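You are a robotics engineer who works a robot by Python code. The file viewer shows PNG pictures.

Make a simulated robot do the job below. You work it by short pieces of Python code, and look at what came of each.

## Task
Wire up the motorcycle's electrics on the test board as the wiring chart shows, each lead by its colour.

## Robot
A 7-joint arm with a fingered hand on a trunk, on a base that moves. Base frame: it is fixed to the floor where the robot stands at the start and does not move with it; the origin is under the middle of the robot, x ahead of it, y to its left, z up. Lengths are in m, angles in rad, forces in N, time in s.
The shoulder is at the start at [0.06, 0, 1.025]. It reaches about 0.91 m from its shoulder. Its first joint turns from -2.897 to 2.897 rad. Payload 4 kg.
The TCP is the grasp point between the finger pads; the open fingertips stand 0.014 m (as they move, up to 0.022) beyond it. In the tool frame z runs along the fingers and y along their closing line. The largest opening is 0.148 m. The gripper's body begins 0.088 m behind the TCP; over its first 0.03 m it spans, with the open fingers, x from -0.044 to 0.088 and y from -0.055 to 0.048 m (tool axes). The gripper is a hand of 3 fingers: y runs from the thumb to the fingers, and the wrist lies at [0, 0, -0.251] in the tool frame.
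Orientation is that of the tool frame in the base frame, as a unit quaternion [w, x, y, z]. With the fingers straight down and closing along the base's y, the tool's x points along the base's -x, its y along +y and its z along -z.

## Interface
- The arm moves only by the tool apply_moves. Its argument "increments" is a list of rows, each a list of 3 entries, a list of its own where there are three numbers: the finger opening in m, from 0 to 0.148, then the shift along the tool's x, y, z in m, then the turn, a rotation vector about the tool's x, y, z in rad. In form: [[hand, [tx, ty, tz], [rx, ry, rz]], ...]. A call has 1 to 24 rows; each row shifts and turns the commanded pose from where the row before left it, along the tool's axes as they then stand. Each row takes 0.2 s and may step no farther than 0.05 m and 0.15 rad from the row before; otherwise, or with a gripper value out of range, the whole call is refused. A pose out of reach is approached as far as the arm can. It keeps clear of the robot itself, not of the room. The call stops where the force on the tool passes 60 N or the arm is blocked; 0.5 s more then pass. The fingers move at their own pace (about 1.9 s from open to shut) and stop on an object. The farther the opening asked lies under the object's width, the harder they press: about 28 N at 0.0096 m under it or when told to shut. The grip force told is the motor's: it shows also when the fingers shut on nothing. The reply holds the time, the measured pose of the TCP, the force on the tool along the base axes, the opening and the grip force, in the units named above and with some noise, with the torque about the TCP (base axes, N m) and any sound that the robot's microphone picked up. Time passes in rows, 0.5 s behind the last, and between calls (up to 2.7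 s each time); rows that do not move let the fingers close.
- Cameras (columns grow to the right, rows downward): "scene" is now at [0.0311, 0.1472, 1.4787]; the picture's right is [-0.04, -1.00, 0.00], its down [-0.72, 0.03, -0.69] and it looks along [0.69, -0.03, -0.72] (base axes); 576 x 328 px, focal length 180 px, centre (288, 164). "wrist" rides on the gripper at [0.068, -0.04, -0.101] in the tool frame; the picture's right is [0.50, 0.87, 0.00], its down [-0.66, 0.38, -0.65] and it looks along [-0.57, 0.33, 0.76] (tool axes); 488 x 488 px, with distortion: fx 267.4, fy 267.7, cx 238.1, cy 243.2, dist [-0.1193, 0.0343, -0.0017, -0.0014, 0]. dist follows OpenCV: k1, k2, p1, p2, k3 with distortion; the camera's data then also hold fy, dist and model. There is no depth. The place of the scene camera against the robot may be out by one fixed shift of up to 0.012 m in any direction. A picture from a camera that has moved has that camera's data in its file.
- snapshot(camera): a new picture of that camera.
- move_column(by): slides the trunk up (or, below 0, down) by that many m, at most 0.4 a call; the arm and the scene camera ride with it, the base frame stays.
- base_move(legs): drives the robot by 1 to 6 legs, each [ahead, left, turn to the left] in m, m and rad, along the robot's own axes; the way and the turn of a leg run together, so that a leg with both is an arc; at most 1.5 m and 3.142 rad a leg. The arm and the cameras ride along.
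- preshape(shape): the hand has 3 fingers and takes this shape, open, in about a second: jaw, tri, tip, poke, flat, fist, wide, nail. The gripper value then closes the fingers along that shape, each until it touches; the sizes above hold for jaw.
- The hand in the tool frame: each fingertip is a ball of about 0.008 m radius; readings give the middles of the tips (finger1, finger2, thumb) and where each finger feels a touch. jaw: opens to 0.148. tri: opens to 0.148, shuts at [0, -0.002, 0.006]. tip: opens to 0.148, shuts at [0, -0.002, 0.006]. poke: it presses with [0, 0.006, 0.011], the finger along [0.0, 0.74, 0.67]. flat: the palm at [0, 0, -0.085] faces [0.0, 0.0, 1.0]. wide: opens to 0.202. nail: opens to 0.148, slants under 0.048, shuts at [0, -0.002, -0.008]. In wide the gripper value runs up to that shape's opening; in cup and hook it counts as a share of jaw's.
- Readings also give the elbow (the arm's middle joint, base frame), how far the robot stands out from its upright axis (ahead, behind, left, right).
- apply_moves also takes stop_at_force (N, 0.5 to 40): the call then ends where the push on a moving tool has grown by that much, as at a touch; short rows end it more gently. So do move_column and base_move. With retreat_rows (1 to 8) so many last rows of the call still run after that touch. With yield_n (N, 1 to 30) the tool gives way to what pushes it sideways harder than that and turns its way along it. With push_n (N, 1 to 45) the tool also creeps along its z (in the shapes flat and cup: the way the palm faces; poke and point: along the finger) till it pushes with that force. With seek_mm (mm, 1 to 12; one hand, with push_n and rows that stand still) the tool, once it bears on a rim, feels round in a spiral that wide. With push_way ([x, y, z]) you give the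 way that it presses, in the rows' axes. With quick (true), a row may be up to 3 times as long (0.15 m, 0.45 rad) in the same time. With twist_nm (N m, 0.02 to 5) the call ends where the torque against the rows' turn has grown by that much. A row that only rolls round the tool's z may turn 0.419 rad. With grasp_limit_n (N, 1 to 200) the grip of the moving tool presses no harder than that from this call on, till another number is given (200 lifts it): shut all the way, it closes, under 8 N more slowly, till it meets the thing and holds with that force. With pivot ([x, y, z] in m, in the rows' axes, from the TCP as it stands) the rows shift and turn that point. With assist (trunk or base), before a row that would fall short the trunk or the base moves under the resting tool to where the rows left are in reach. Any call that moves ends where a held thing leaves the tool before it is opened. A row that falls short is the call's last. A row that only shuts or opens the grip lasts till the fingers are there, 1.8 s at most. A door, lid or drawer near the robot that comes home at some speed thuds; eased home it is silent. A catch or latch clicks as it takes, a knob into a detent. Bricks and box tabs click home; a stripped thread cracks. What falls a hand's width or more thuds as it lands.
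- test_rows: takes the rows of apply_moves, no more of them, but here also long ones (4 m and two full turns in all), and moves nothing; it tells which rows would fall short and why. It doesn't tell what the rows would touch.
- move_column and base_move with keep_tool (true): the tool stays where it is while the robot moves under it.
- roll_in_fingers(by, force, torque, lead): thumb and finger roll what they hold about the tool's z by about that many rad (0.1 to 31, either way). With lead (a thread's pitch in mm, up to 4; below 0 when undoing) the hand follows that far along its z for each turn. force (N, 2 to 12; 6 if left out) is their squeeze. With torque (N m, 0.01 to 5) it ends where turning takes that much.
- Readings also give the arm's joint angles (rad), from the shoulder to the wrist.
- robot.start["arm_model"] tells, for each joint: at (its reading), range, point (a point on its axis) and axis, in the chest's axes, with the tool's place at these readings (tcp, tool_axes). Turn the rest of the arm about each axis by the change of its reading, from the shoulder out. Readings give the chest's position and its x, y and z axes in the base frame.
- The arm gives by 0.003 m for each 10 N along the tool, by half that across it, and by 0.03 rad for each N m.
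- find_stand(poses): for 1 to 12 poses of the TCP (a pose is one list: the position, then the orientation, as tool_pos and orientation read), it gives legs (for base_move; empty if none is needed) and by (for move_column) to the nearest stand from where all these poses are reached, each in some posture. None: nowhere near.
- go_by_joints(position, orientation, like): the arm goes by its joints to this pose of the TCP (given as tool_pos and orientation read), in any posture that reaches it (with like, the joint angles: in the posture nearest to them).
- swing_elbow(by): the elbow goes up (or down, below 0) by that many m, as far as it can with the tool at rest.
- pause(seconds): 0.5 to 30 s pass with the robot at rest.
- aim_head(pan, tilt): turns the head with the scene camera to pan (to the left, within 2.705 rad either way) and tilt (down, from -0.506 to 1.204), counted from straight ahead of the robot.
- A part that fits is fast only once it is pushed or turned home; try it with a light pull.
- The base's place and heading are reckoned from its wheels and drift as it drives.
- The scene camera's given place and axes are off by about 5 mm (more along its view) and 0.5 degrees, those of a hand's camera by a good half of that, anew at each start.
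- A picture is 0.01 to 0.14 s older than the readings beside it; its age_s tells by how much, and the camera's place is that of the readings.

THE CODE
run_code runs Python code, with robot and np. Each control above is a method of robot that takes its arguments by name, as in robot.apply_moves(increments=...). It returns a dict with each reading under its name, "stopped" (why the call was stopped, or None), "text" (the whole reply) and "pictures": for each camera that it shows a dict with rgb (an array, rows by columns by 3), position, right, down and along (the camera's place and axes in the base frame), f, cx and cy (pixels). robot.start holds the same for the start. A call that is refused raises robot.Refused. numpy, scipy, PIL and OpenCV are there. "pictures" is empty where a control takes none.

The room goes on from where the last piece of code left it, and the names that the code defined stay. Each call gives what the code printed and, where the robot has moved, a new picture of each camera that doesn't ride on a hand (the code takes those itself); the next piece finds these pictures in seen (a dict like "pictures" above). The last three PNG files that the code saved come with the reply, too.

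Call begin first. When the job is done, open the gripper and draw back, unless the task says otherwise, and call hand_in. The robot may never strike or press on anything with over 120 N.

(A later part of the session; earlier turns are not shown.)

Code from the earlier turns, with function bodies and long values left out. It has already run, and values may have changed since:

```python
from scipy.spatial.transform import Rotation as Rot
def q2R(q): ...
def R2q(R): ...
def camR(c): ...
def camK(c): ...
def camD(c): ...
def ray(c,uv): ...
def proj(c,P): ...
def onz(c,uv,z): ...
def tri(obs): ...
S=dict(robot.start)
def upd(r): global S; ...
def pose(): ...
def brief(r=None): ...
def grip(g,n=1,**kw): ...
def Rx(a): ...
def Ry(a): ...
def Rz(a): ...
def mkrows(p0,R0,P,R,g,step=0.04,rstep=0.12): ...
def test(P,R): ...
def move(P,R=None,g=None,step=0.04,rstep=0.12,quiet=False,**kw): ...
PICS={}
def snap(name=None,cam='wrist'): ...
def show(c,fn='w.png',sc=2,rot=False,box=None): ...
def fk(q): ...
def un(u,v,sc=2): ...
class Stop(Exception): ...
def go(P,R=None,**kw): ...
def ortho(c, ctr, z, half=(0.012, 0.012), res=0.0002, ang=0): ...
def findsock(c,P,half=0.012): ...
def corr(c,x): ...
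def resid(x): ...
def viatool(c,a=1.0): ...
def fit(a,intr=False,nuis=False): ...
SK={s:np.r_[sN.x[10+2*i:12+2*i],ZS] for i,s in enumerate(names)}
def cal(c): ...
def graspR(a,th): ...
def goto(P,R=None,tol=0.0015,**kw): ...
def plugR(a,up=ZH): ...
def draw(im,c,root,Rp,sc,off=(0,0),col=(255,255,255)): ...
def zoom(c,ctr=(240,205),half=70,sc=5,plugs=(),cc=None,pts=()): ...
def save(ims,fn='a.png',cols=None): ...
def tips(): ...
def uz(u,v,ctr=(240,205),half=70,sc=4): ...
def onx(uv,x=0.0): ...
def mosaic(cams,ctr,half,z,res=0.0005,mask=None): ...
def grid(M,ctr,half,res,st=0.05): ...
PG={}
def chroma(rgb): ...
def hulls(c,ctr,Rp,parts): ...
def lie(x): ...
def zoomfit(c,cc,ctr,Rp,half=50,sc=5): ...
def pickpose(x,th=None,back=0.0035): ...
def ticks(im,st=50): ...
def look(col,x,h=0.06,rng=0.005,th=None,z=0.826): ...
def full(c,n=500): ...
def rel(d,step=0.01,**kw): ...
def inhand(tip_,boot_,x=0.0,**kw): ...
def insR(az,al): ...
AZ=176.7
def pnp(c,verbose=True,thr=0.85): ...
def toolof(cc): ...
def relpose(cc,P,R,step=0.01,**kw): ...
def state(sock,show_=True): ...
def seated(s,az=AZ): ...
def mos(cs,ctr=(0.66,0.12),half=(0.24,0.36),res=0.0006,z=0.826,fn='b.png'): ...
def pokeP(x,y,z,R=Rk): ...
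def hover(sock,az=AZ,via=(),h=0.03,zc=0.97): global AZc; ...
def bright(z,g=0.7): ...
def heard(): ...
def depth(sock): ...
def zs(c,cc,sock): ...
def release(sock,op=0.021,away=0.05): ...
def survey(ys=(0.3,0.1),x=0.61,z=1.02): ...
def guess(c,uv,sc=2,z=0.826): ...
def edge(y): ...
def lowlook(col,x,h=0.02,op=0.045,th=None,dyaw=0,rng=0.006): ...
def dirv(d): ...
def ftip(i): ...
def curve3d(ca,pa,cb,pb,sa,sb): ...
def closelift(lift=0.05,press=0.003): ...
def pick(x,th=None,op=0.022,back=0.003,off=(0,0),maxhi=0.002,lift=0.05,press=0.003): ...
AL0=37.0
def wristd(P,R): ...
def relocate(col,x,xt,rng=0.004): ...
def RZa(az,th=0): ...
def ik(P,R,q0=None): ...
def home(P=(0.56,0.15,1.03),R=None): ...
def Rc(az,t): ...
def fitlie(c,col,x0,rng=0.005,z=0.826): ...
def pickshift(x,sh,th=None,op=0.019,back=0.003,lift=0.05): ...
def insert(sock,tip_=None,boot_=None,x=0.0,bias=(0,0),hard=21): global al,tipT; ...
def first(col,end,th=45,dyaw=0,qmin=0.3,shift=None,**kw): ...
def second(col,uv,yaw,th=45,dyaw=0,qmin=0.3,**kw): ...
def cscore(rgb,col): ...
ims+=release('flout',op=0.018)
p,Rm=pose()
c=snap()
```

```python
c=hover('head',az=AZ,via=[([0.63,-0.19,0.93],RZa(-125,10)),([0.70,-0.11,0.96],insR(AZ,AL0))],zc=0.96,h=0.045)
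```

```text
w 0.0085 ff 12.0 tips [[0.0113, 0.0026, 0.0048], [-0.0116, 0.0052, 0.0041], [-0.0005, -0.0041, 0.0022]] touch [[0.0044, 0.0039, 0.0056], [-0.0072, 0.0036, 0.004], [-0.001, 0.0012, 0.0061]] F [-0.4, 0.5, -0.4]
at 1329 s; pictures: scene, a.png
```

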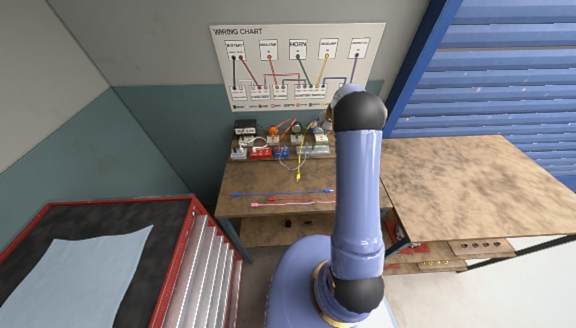

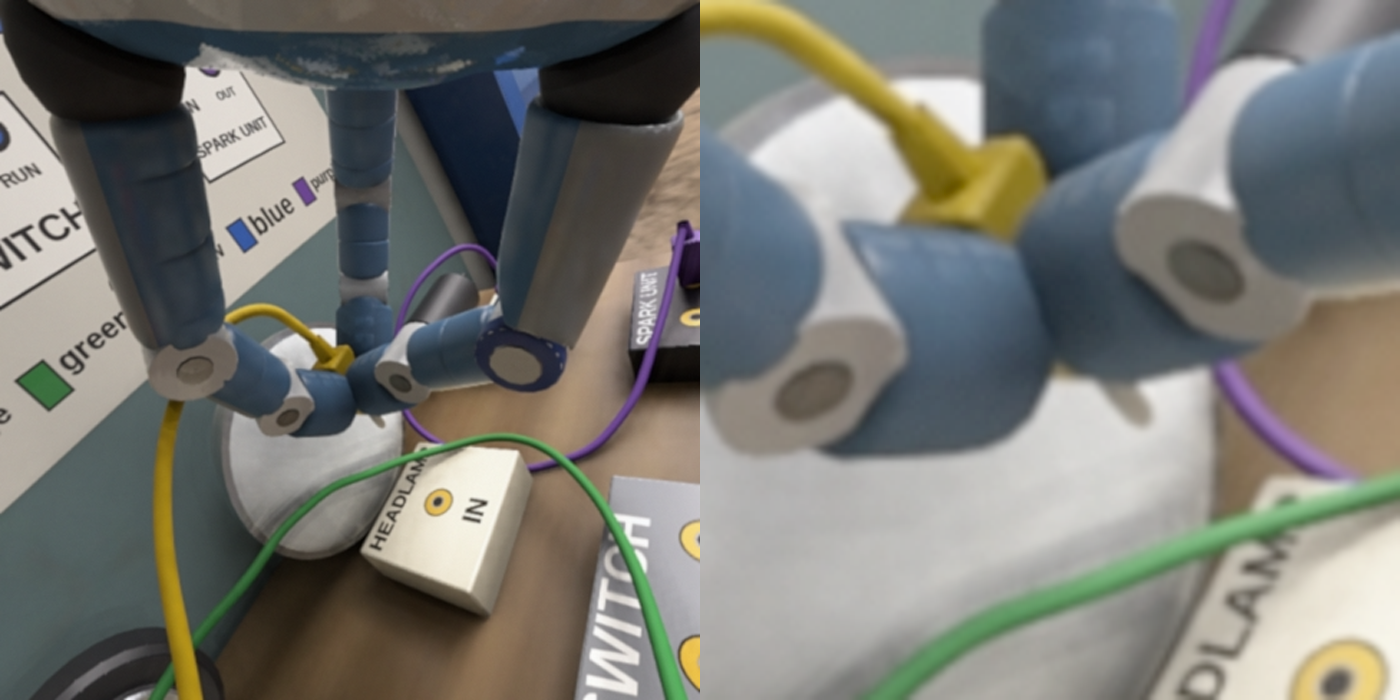

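```python
cA=PICS['sv0']; cB=PICS['hover']
pa=[(512,285),(530,265),(560,260),(600,265),(640,270),(670,285),(700,312),(725,342),(742,368),(735,395),(710,411),(670,414),(630,410)]
pb=[(160,695),(200,640),(260,560),(290,520),(325,492),(370,472),(415,456),(460,442),(500,437),(545,448),(580,475),(610,520),(640,585),(675,690)]
ca,cb=cal(cA),cal(cB)
from scipy.interpolate import splprep,splev
tck,_=splprep(np.array(pa,float).T,s=20); A=np.array(splev(np.linspace(0,1,300),tck)).T
RA=np.array([ray(ca,un(u,v,2)) for u,v in A]); RA=RA.reshape(len(A),-1)[:,-3:]
for u,v in pb:
    d=np.array(ray(cb,un(u,v,700/488))).reshape(-1)[-3:]; d=d/np.linalg.norm(d)
    n=np.cross(RA/np.linalg.norm(RA,axis=1,keepdims=True),d); w=cb['position']-ca['position']; dist=(n@w)/np.linalg.norm(n,axis=1)
    out=[]
    for i in np.where(np.diff(np.sign(dist))!=0)[0]:
        t=np.linalg.lstsq(np.c_[RA[i],-d],w,rcond=None)[0]; out.append(np.round(cb['position']+t[1]*d,3))
    print((u,v),out)
```

```text
(160, 695) [array([0.866, 0.067, 0.895]), array([0.729, 0.034, 0.991])]
(200, 640) [array([0.909, 0.055, 0.863]), array([0.725, 0.035, 0.994])]
(260, 560) [array([0.901, 0.016, 0.865]), array([0.706, 0.041, 1.008])]
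(290, 520) [array([0.831, 0.012, 0.915]), array([0.619, 0.068, 1.075])]
(325, 492) [array([0.586, 0.099, 1.109]), array([ 0.846, -0.008,  0.897])]
(370, 472) [array([0.711, 0.052, 1.01 ]), array([ 0.867, -0.04 ,  0.862])]
(415, 456) [array([0.727, 0.045, 0.997]), array([ 0.844, -0.051,  0.864])]
(460, 442) [array([0.732, 0.043, 0.993]), array([ 0.826, -0.062,  0.861])]
(500, 437) [array([0.735, 0.041, 0.991]), array([ 0.811, -0.069,  0.856])]
(545, 448) [array([0.736, 0.04 , 0.99 ]), array([ 0.791, -0.064,  0.855])]
(580, 475) [array([0.737, 0.039, 0.989]), array([ 0.776, -0.052,  0.855])]
(610, 520) [array([0.737, 0.038, 0.988]), array([ 0.764, -0.034,  0.859])]
(640, 585) [array([0.738, 0.038, 0.988]), array([ 0.754, -0.011,  0.869])]
(675, 690) [array([0.738, 0.037, 0.987]), array([0.748, 0.011, 0.88 ])]
at 1329 s; pictures: none, as the robot has not moved
```

```python
print(inhand((441,418),(205,115),0.0,sc=5))
rel([-0.015,0.003,-0.005],0.005); rel([0,0,-0.033],0.006); rel([0.013,-0.003,0],0.004); c=snap(); tips(); save([full(c,700),bright(zoom(c,sc=5))],'b.png')
```

```text
tip [ 0.     -0.0102  0.0264] len 0.0420 angle 39.3
(array([ 0.    , -0.0102,  0.0264]), np.float64(39.347883013670575))
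w 0.0081 ff 12.0 tips [[0.0113, 0.0026, 0.0048], [-0.0116, 0.0052, 0.0041], [0.0003, -0.0034, 0.0027]] touch [[0.0043, 0.0043, 0.0053], [-0.007, 0.0033, 0.0042], [-0.0003, 0.0013, 0.0061]] F [-0.3, -0.5, 0.4]
at 1333 s; pictures: scene, b.png
```

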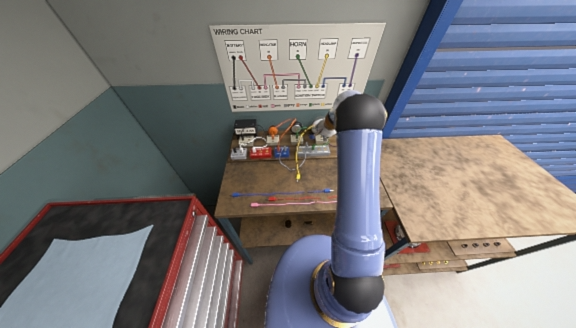

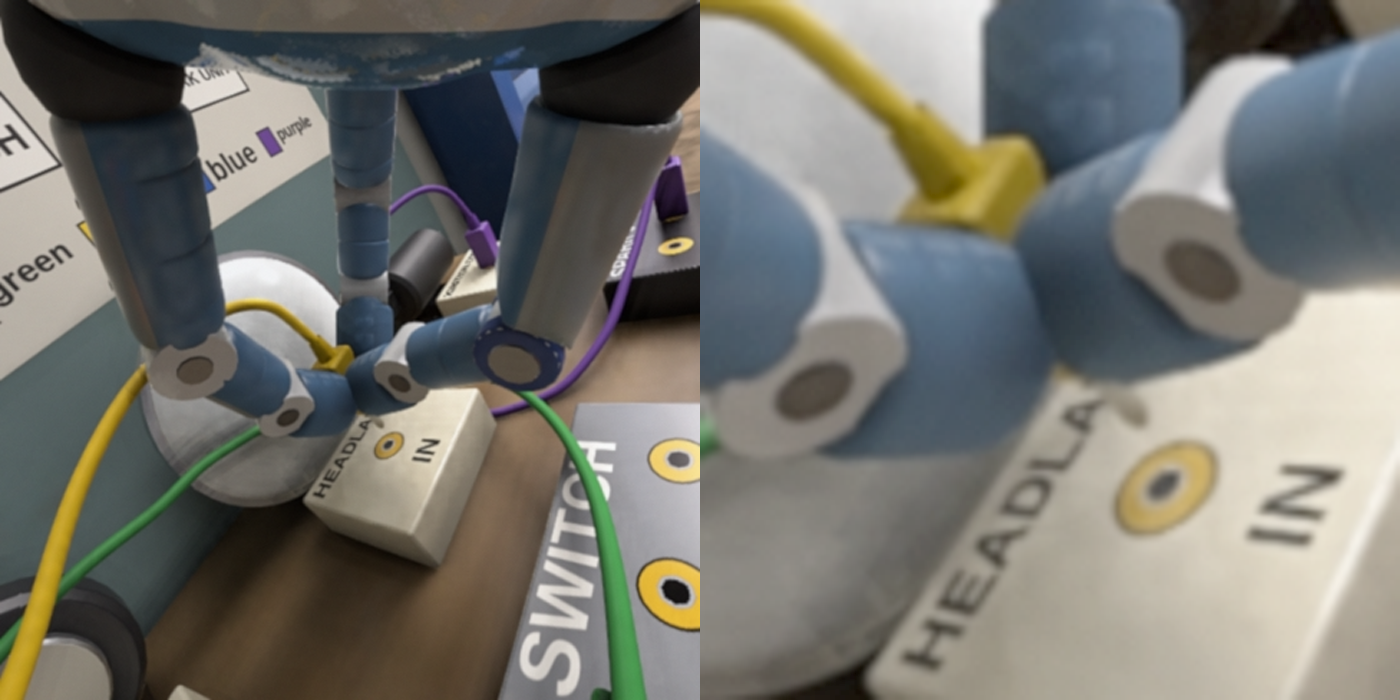

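```python
from scipy.optimize import brentq
def skew(tip_,boot_,xc=0.0,L=0.0455):
    def pts(d): return onx(uz(*tip_,sc=5),xc+d),onx(uz(*boot_,sc=5),xc-d*0.55)
    d=brentq(lambda d:np.linalg.norm(np.subtract(*pts(d)))-L,-0.008,0.004); t,b=pts(d); v=t-b
    print('tip',t,'boot',b,'al %.1f skew %.1f'%(np.degrees(np.arctan2(-v[1],v[2])),np.degrees(np.arcsin(v[0]/L))))
    return t,np.degrees(np.arctan2(-v[1],v[2]))
t,a_=skew((439,420),(203,115)); skew((467,448),(222,120)); skew((466,448),(228,135));skew((443,446),(218,115))
```

```text
tip [-0.0019 -0.0092  0.0305] boot [ 0.001   0.0158 -0.0074] al 33.5 skew -3.6
tip [ 0.0002 -0.0136  0.0294] boot [-0.0001  0.0146 -0.0063] al 38.3 skew 0.4
tip [-0.0008 -0.0131  0.0315] boot [ 0.0004  0.0136 -0.0053] al 36.0 skew -1.6
tip [ 0.0006 -0.011   0.0307] boot [-0.0003  0.0152 -0.0065] al 35.1 skew 1.2
at 1333 s; pictures: none, as the robot has not moved
```

```python
tipT=np.array([-0.0016,-0.0093,0.0299]); al=35
ims=insert('head'); ims+=release('head',op=0.021); save(ims)
```

```text
start [-0.2  0.2  5.5] | -1.1:2.4 | -1.0:4.9 | -0.3:7.4
end [-0.6  0.2  0.3] [-0.7, 0.3, 7.4]
w 0.0079 ff 12.1 tips [[0.0107, 0.004, 0.0053], [-0.0116, 0.0052, 0.0041], [0.0001, -0.0036, 0.0022]] touch [[0.0039, 0.004, 0.0051], [-0.0066, 0.0049, 0.005], [-0.0002, 0.0021, 0.0053]] F [-0.7, 0.3, 7.4]
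Traceback (most recent call last):
  File "code146", line 2, in <module>
    ims=insert('head'); ims+=release('head',op=0.021); save(ims)
  File "code120", line 28, in insert
    save(ims); raise Stop('no snap')
               ^^^^^^^^^^^^^^^^^^^^^
Stop: no snap
at 1337 s; pictures: scene, a.png
```

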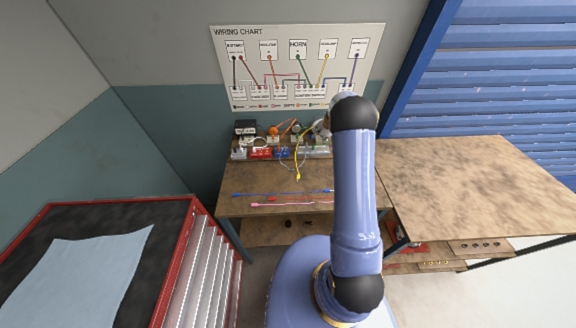

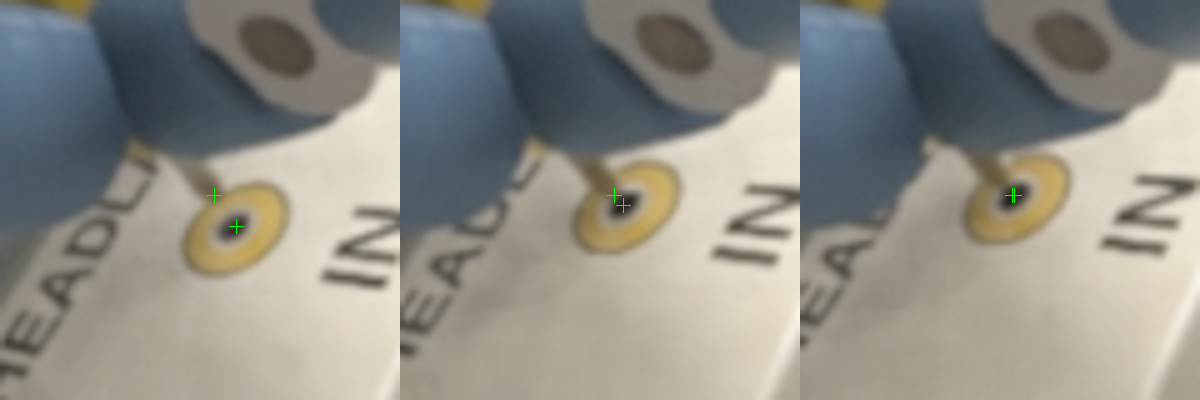

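```python
rel([0,0,0.007],0.002); upd(robot.pause(seconds=0.5)); tips(); e,c,cc=depth('head'); print(e); save([bright(zoom(c,sc=5)),zoom(c,ctr=(225,192),half=25,sc=14,cc=cc,pts=[SK['head'],toolof(cc)[0]+toolof(cc)[1]@tipT])])
```

```text
w 0.0078 ff 12.0 tips [[0.0114, 0.0028, 0.0049], [-0.0116, 0.0052, 0.0041], [-0.0004, -0.0041, 0.003]] touch [[0.0052, 0.0037, 0.005], [-0.007, 0.0036, 0.0055], [0.0, 0.0016, 0.0064]] F [-0.4, -0.3, 0.3]
[-0.0002  0.0009  0.0046]
at 1339 s; pictures: scene, a.png
```

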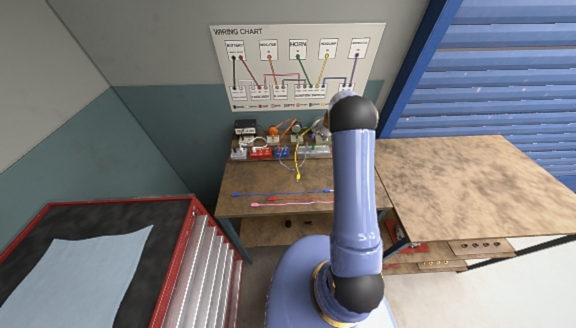

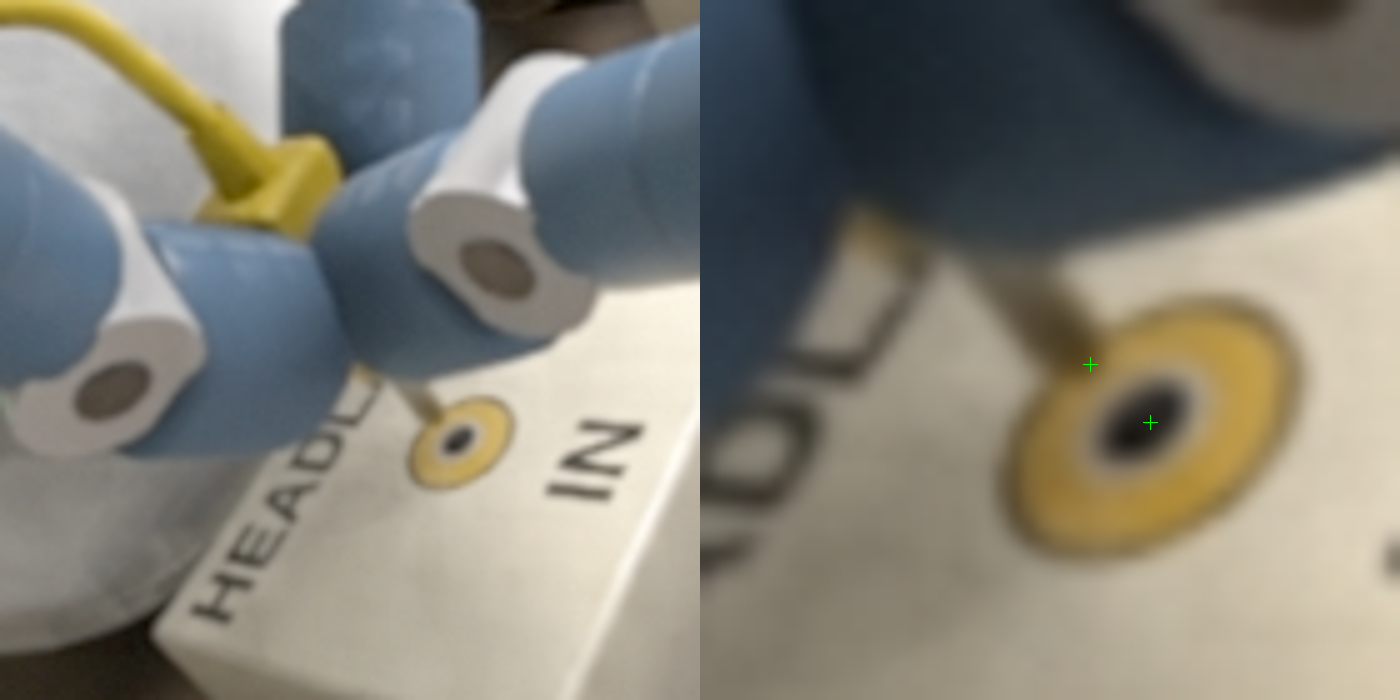

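```python
p,Rm=toolof(cc); old=tipT.copy()
xx=brentq(lambda x_:(Rm@(onx(uz(435,417,sc=5),x_)-old))[2]+0.0016,-0.008,0.004)
tipT=onx(uz(435,417,sc=5),xx); print(tipT,Rm@(tipT-old)); al=33.5
ims=insert('head'); ims+=release('head',op=0.021); save(ims)
```

```text
[-0.0031 -0.0082  0.0326] [ 0.0024 -0.0016 -0.0016]
start [-0.5 -0.9  3.3] | 4.3:1.8 | 5.0:4.1 | 7.7:4.1 | squeeze | 9.0:5.6 | 9.3:7.4 | 10.1:9.3 | 11.4:12.9 | 12.3:13.5 | 16.1:10.3['heard: snap']
end [ -0.8  -0.9 -16.1] [-1.9, -2.5, 10.3]
w 0.0082 ff 21.1 tips [[0.0107, 0.0049, 0.0048], [-0.0116, 0.0052, 0.0041], [-0.0002, -0.0011, 0.0013]] touch [[0.0043, 0.0037, 0.0037], [-0.0074, 0.0046, 0.0043], [-0.0004, 0.0026, 0.0033]] F [-1.9, -2.5, 10.3]
pull [3.8, 1.0, -0.1, -1.3] []
pnp ['light', 'run', 'spin'] dx mm [0.3 0.1 0.1] res 0.22
at 1355 s; pictures: scene, a.png
```

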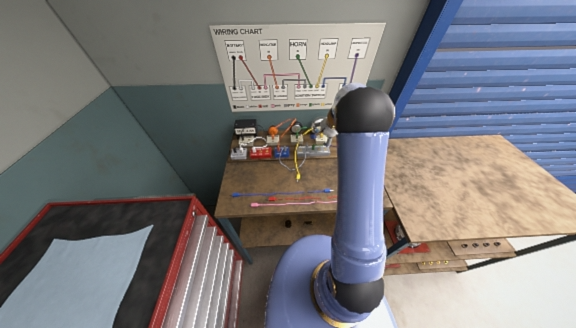

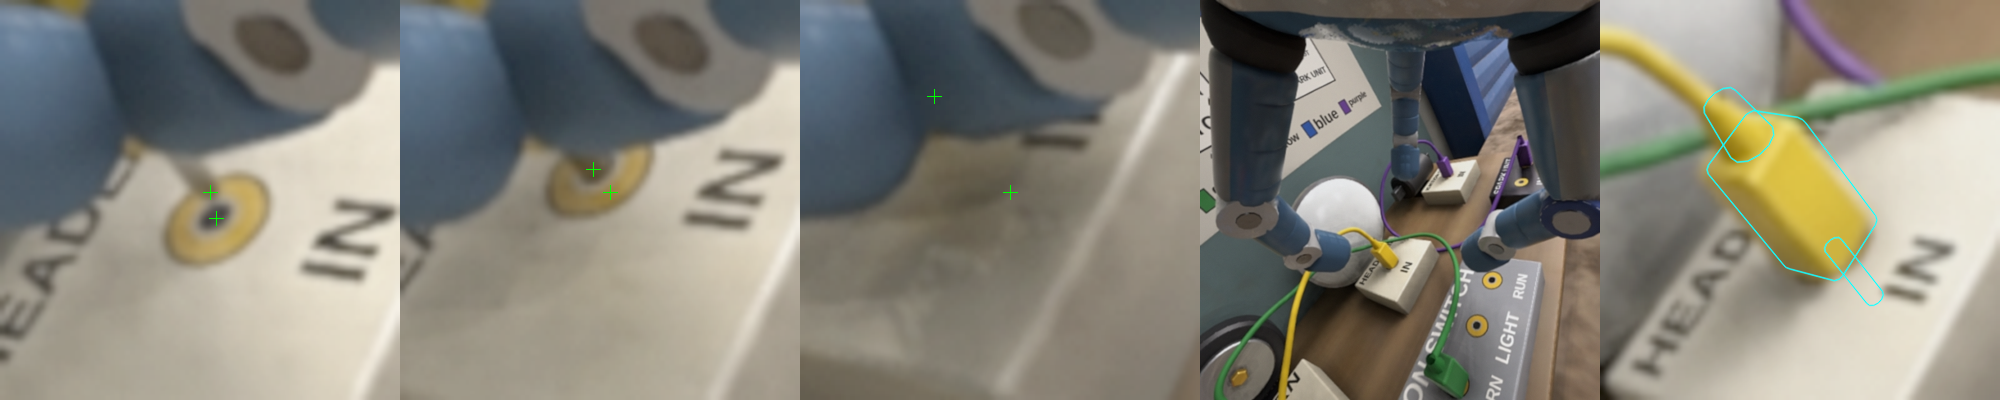

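```python
rel([-0.01,0,0.04],0.01); cs=survey((0.07,)); save([full(cs[0],976)])
```

```text
at 1363 s; pictures: scene, a.png
```

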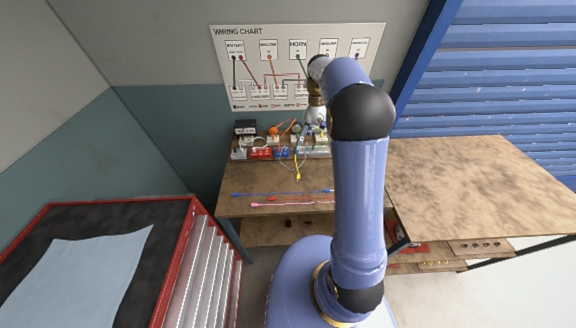

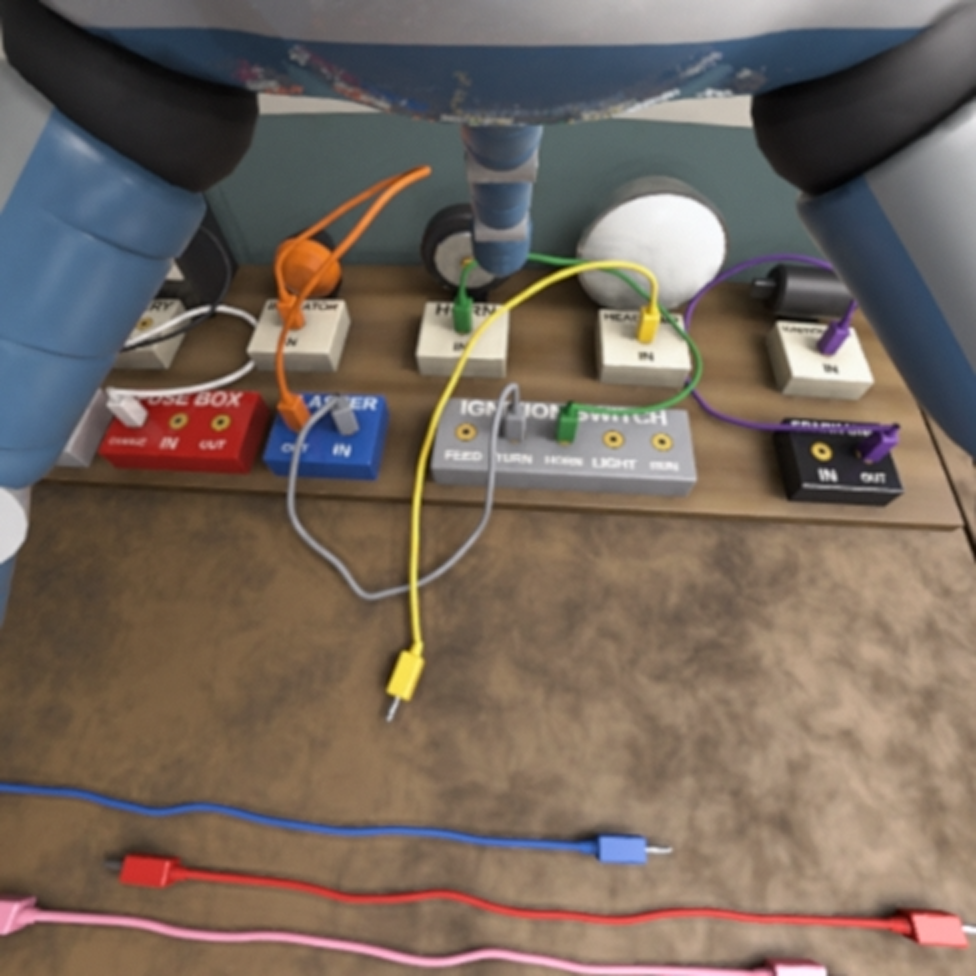

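```python
second('yellow',(406,675),162)
```

```text
[0.6037 0.1209] 163.38924858106074 0.9998037228850698
ik (array([0.0063, 1.0633, 0.0053, 1.0621, 0.202 , 1.7762, 0.2502]), np.float64(3.101153956138007e-06)) knuckles [array([0.665, 0.148, 0.851]), array([0.64 , 0.065, 0.851])]
fit yellow [0.6019 0.1194] yaw 162.6 q 0.89
fit yellow [0.6033 0.121 ] yaw 160.2 q 0.78 None [-0.25, 0.09, -0.2]
down: off [ 0.0009 -0.0001 -0.0014] touch [[0.0133, 0.0116, 0.0154], [-0.0124, 0.012, 0.0149], None] True
w 0.0065 ff 12.2 tips [[0.0108, 0.0047, 0.0049], [-0.0114, 0.0044, 0.0052], [0.0, -0.0046, 0.0042]] touch [[0.0056, 0.0049, 0.0043], [-0.0057, 0.0053, 0.0045], [-0.0002, 0.0005, 0.0065]] F [0.2, 0.2, -1.1]
at 1383 s; pictures: scene, b.png
```

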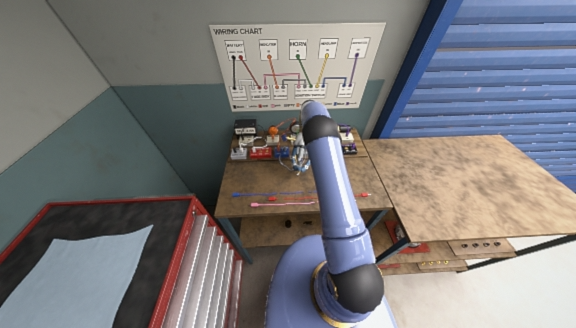

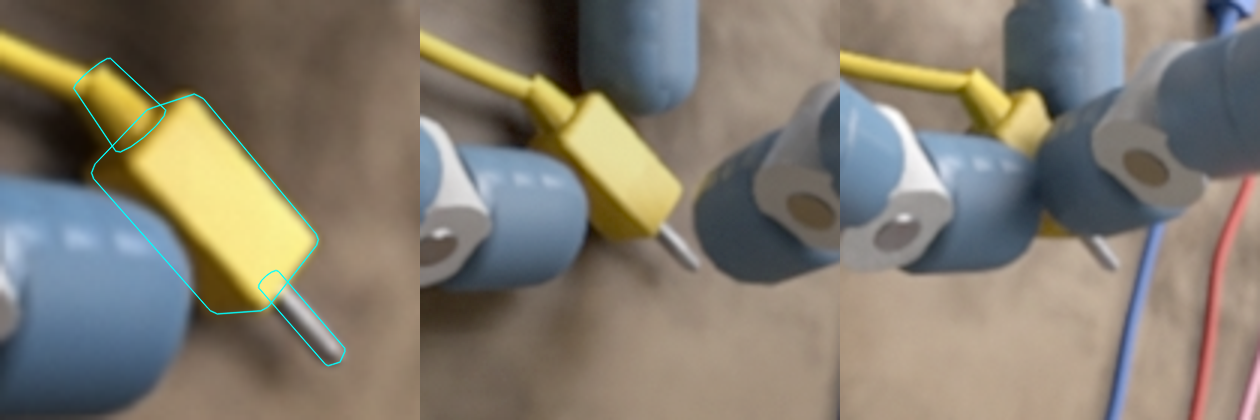

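```python
c=hover('light',az=AZ,via=[([0.62,0.10,0.96],RZa(168,10)),([0.67,0.02,0.98],insR(AZ,AL0))],zc=0.96,h=0.02)
```

```text
w 0.0083 ff 12.2 tips [[0.0112, 0.004, 0.0054], [-0.0112, 0.0042, 0.0052], [-0.0006, -0.0039, 0.0038]] touch [[0.0062, 0.0041, 0.0048], [-0.0058, 0.0036, 0.0055], [-0.0002, 0.0001, 0.0058]] F [-0.4, 0.7, 0.8]
at 1389 s; pictures: scene, a.png
```

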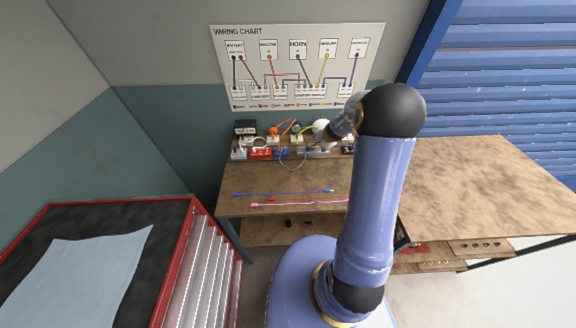

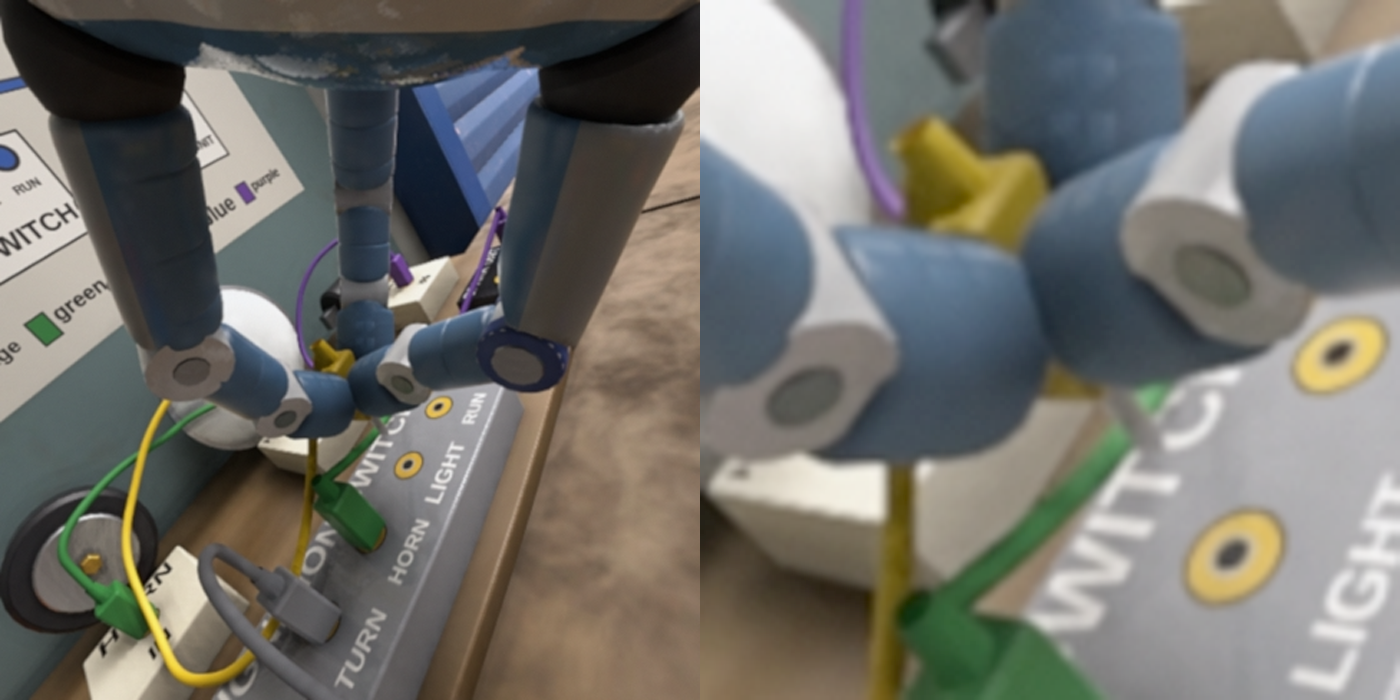

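```python
t,a_=skew((453,438),(216,132)); print(inhand((453,438),(216,132),sc=5))
tipT=onx(uz(453,438,sc=5),-0.001); al=35.5
rel([-0.005,0,-0.012],0.004); rel([0.004,0,0],0.002)
ims=insert('light'); ims+=release('light',op=0.018); save(ims)
```

```text
tip [-0.0014 -0.0113  0.0319] boot [ 0.0008  0.0148 -0.0054] al 34.9 skew -2.7
tip [ 0.     -0.0118  0.0292] len 0.0432 angle 39.0
(array([ 0.    , -0.0118,  0.0292]), np.float64(38.99807796604779))
no sockets seen
no sockets seen
no sockets seen
no sockets seen
no sockets seen
start [0.3 0.5 2.9] | 2.2:1.8 | 3.0:2.9 | 5.0:3.6 | 6.4:4.8 | squeeze | 7.4:6.9 | 7.8:10.2 | 10.2:12.9 | 10.6:14.0 | 10.7:16.7
end [ -1.7  -0.6 -10.7] [-4.8, -0.5, 16.7]
w 0.0078 ff 21.0 tips [[0.0112, 0.004, 0.0054], [-0.0112, 0.0042, 0.0052], [0.0002, -0.0012, 0.0022]] touch [[0.0089, 0.0047, 0.005], [-0.0063, 0.0043, 0.0048], [-0.0013, 0.0, 0.0067]] F [-4.8, -0.5, 16.7]
Traceback (most recent call last):
  File "code152", line 4, in <module>
    ims=insert('light'); ims+=release('light',op=0.018); save(ims)
  File "code120", line 28, in insert
    save(ims); raise Stop('no snap')
               ^^^^^^^^^^^^^^^^^^^^^
Stop: no snap
at 1401 s; pictures: scene, a.png
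```

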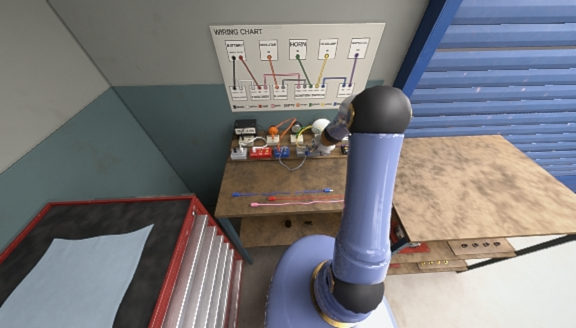

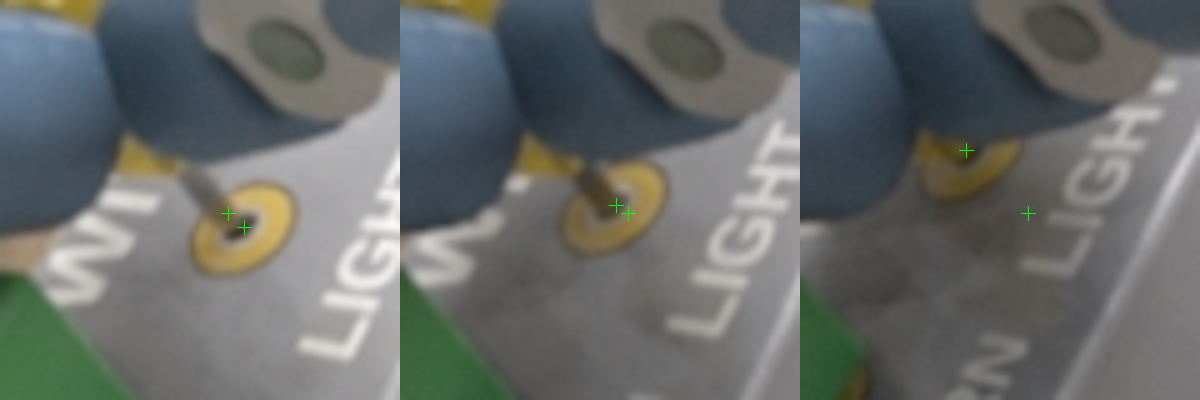

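```python
rel([-0.001,0,0.001],0.001); upd(robot.pause(seconds=0.5)); print(S['text']); e,c,cc=depth('light'); print(e); save([full(c,800),bright(zoom(c,ctr=(245,185),half=80,sc=5))])
```

```text
time: 1401.9
tool_pos: [0.7318, -0.0017, 0.8751]
orientation: [0.216, 0.695, 0.655, 0.204]
force: [-4.0, -1.1, 15.5]
mean force: [-3.77, -1.49, 14.81]
moment: [0.12, -0.07, -0.01]
gripper_width: 0.0078
finger_force: 21.1
shape: jaw
fingertips: [[0.0112, 0.0043, 0.0049], [-0.0112, 0.0042, 0.0052], [-0.0003, -0.0022, 0.0005]]
touch: [[0.0087, 0.0051, 0.0042], [-0.005, 0.0046, 0.0047], [-0.001, 0.0009, 0.0058]]
joint angles: [0.129, 0.483, -0.03, 1.96, 0.599, 0.117, -0.665]
elbow: [0.3563, 0.0456, 1.3032]
trunk travel left (down, up): [-0.459, 0.131]
robot x, y, heading: [0.1125, 0.0702, -0.003]
stands out: [0.643, 0.35, 0.327, 0.298]
chest position: [0.111, 0.072, 1.0239]
chest axes: [[1.0, -0.0006, 0.0013], [0.0006, 1.0, -0.0001], [-0.0013, 0.0001, 1.0]]
head pan, tilt: [-0.101, 0.852]
no sockets seen
[-0.0019 -0.0007 -0.0109]
at 1402 s; pictures: scene, a.png
```

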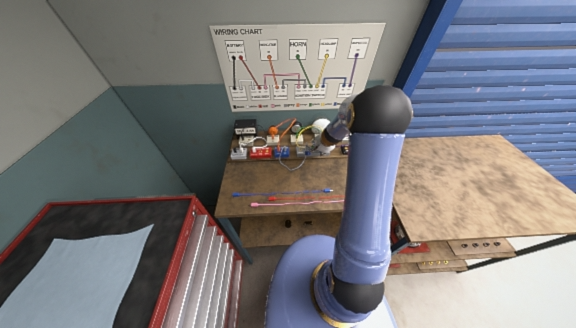

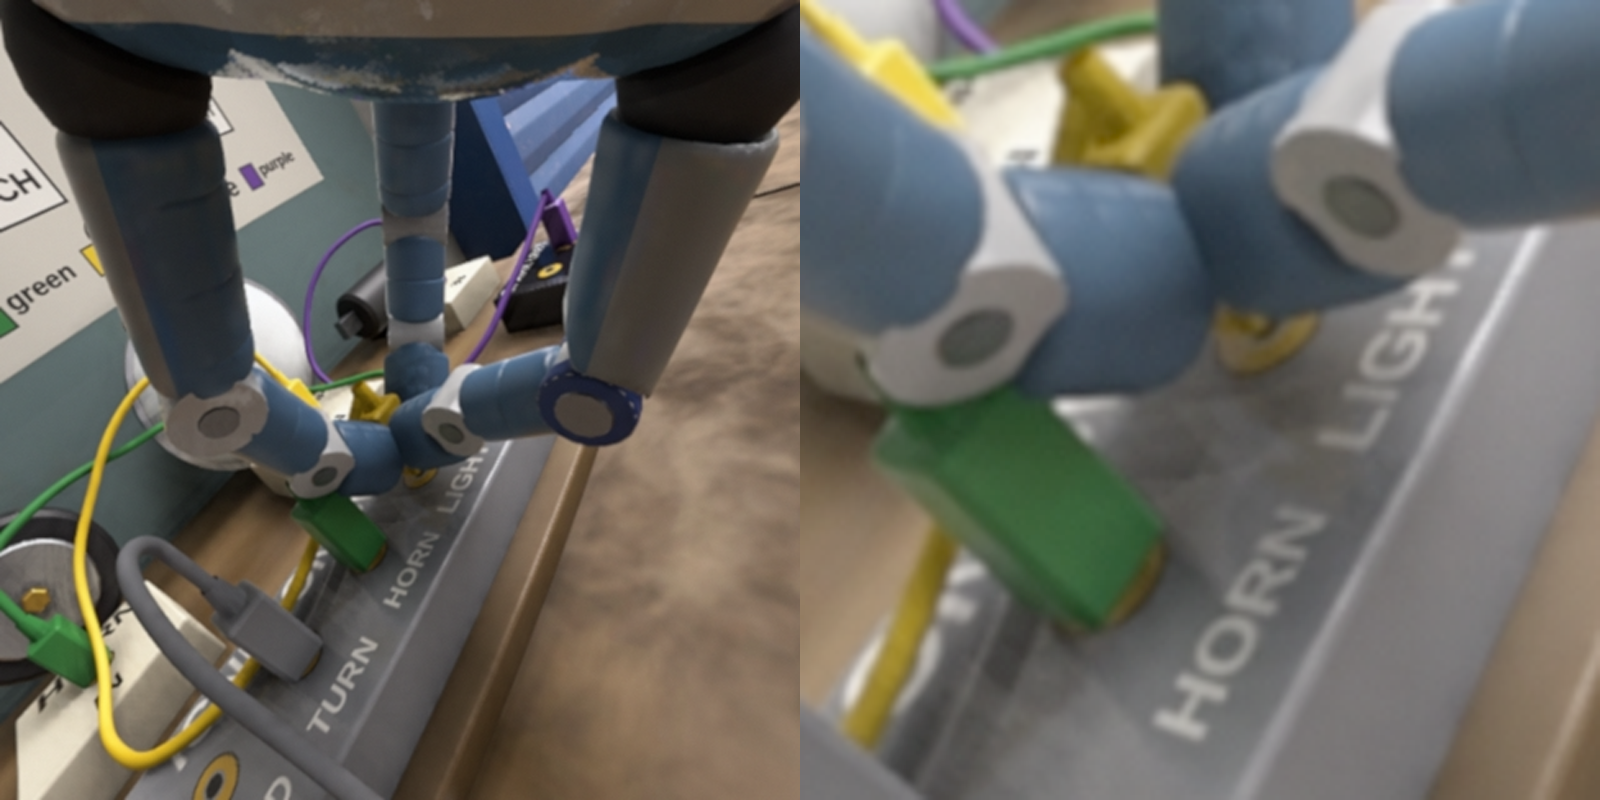

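```python
def pushon(sock,fmax=14.5,n=8):
    log=[]; snapd=False
    for i in range(n):
        F=S['force']; l=np.clip(0.00015*np.array(F[:2]),-0.0006,0.0006)
        rel([l[0],l[1],-0.002],0.0012); e,c,cc=depth(sock); F=S['force']; h=heard(); log.append('%.1f:%s%s'%(-e[2]*1000,F,h or ''))
        if any('snap' in t for t in h): snapd=True
        if snapd and (F[2]>10 or e[2]<-0.0148): break
        if F[2]>fmax or e[2]<-0.018 or S.get('touch') is None or S['touch'][0] is None or S['touch'][1] is None: break
    print(' | '.join(log)); tips(); return snapd,c,cc
for i in range(6):
    rel([-0.0003,0,0.002],0.001); print(S['force'],heard())
    if S['force'][2]<2.5: break
p,Rm=pose(); A=SK['light'].copy(); A[2]=p[2]; A[:2]=(p+Rm@tipT)[:2]
for k in range(5):
    Rr=Rot.from_rotvec([0,0,np.radians(5*(k+1))]).as_matrix(); move(A+Rr@(p-A),Rr@Rm,rstep=0.045,quiet=True); print(k,S['force'],S['gripper_width'])
    if np.linalg.norm(S['force'])>7: break
AZc=AZ+5*(k+1)
c=snap(); save([full(c,800),bright(zoom(c,ctr=(245,185),half=80,sc=5))])
```

```text
[-1.4, -1.2, 10.6] []
[0.8, -2.4, 6.4] []
[0.3, -1.6, 2.5] []
[0.3, -1.2, 0.1] []
0 [0.5, -0.8, 0.5] 0.0072
1 [-2.8, -1.2, -1.2] 0.0072
2 [0.2, 0.6, -3.1] 0.0075
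3 [0.9, 0.0, -0.1] 0.0075
4 [1.8, -0.5, 0.7] 0.0075
at 1409 s; pictures: scene, a.png
```

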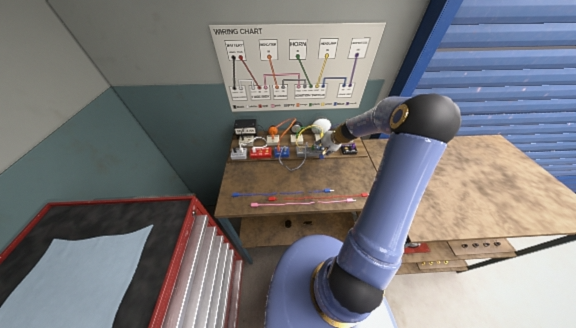

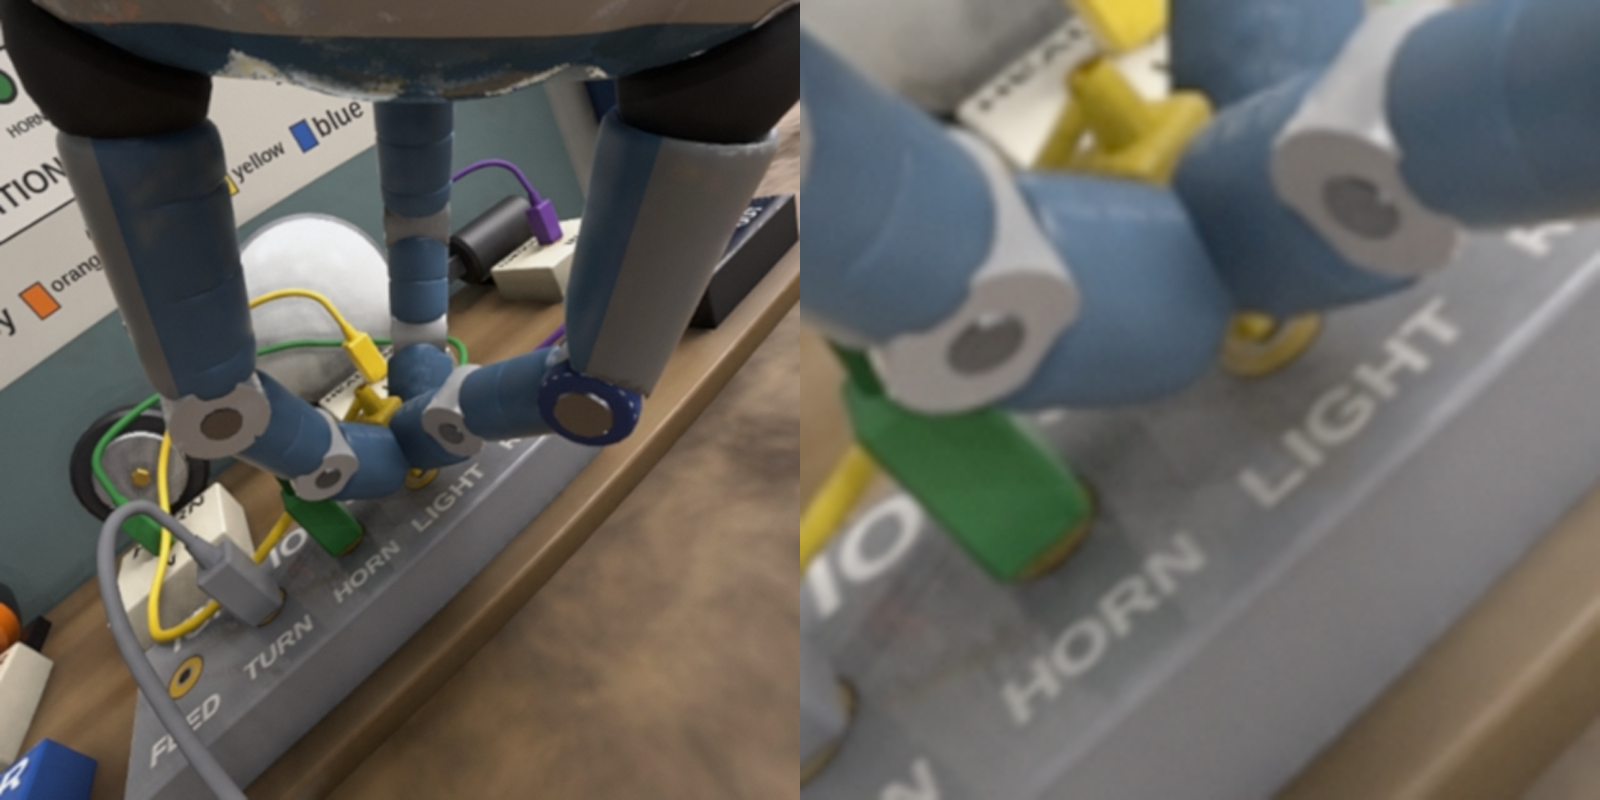

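```python
sn,c,cc=pushon('light',fmax=15); save([full(c,800),bright(zoom(c,ctr=(245,185),half=80,sc=5))]); print(sn,S['moment'])
```

```text
9.6:[-0.1, -0.1, 4.6] | 10.6:[0.2, 0.1, 8.1] | 12.9:[-0.6, -0.9, 8.0] | 14.7:[0.4, 0.3, 8.2]['heard: snap'] | 14.8:[0.2, 0.3, 9.7]
w 0.0077 ff 20.9 tips [[0.011, 0.0047, 0.005], [-0.0111, 0.0041, 0.0045], [0.0006, -0.0009, 0.0006]] touch [[0.006, 0.0045, 0.0049], [-0.0062, 0.0035, 0.005], [0.0006, 0.0035, 0.0032]] F [0.2, 0.3, 9.7]
True [0.08, -0.08, 0.02]
at 1412 s; pictures: scene, a.png
```

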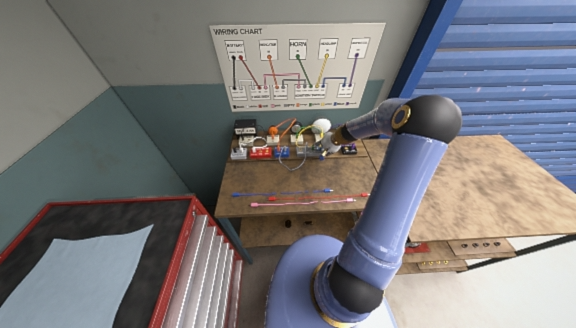

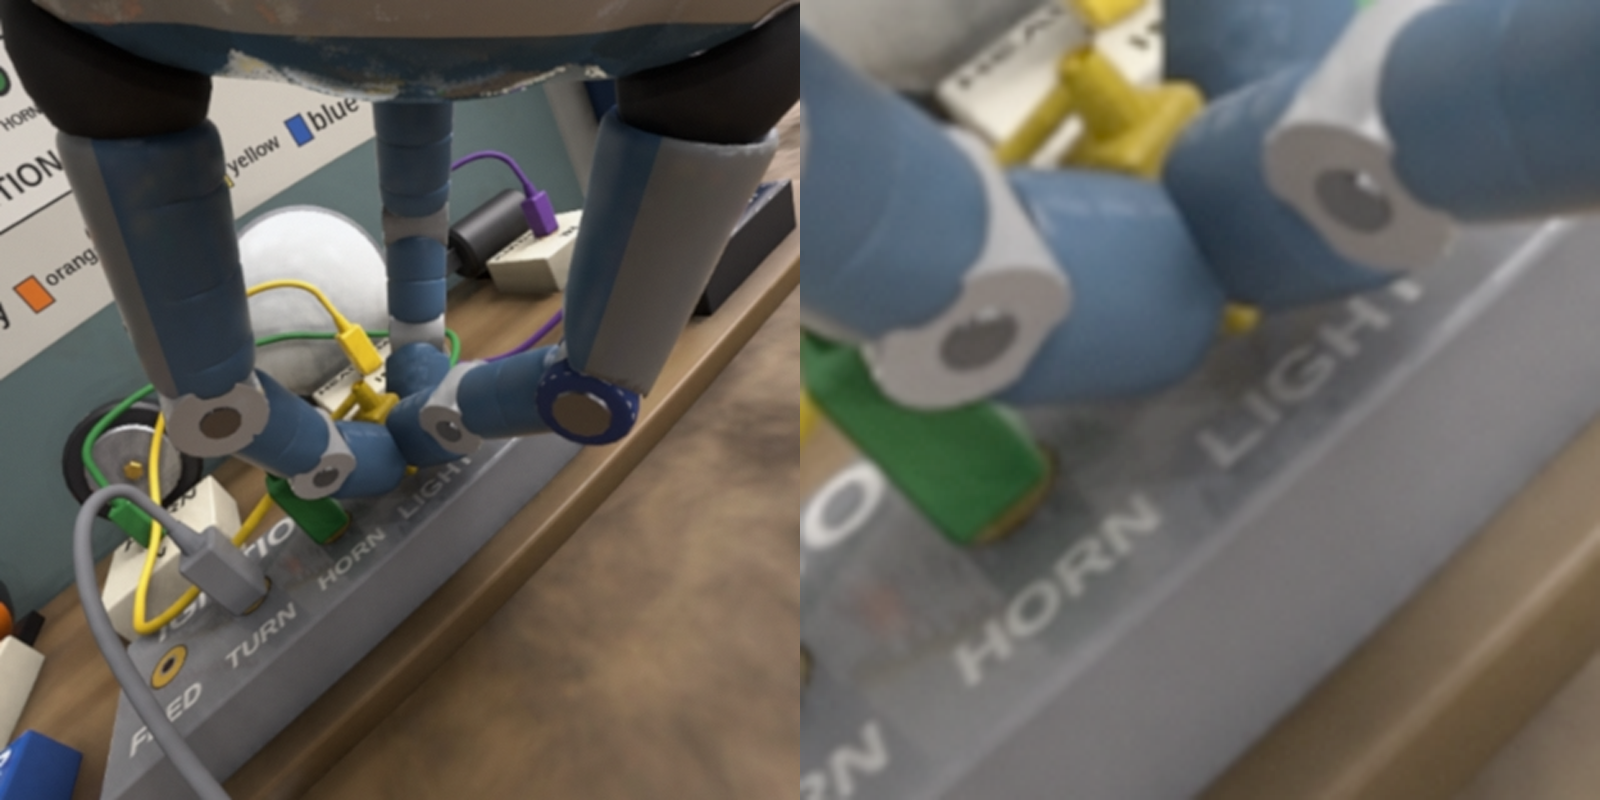

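```python
ims=release('light',op=0.018); save(ims,'b.png'); rel([-0.05,0,0.03],0.015); cs=survey((0.0,)); save([full(cs[0],976)])
```

```text
pull [2.0, 1.7, -0.1, -1.0, -5.6] []
pnp ['run', 'spin'] dx mm [ 0.   0.  -0.1] res 0.04
at 1428 s; pictures: scene, b.png, a.png
```

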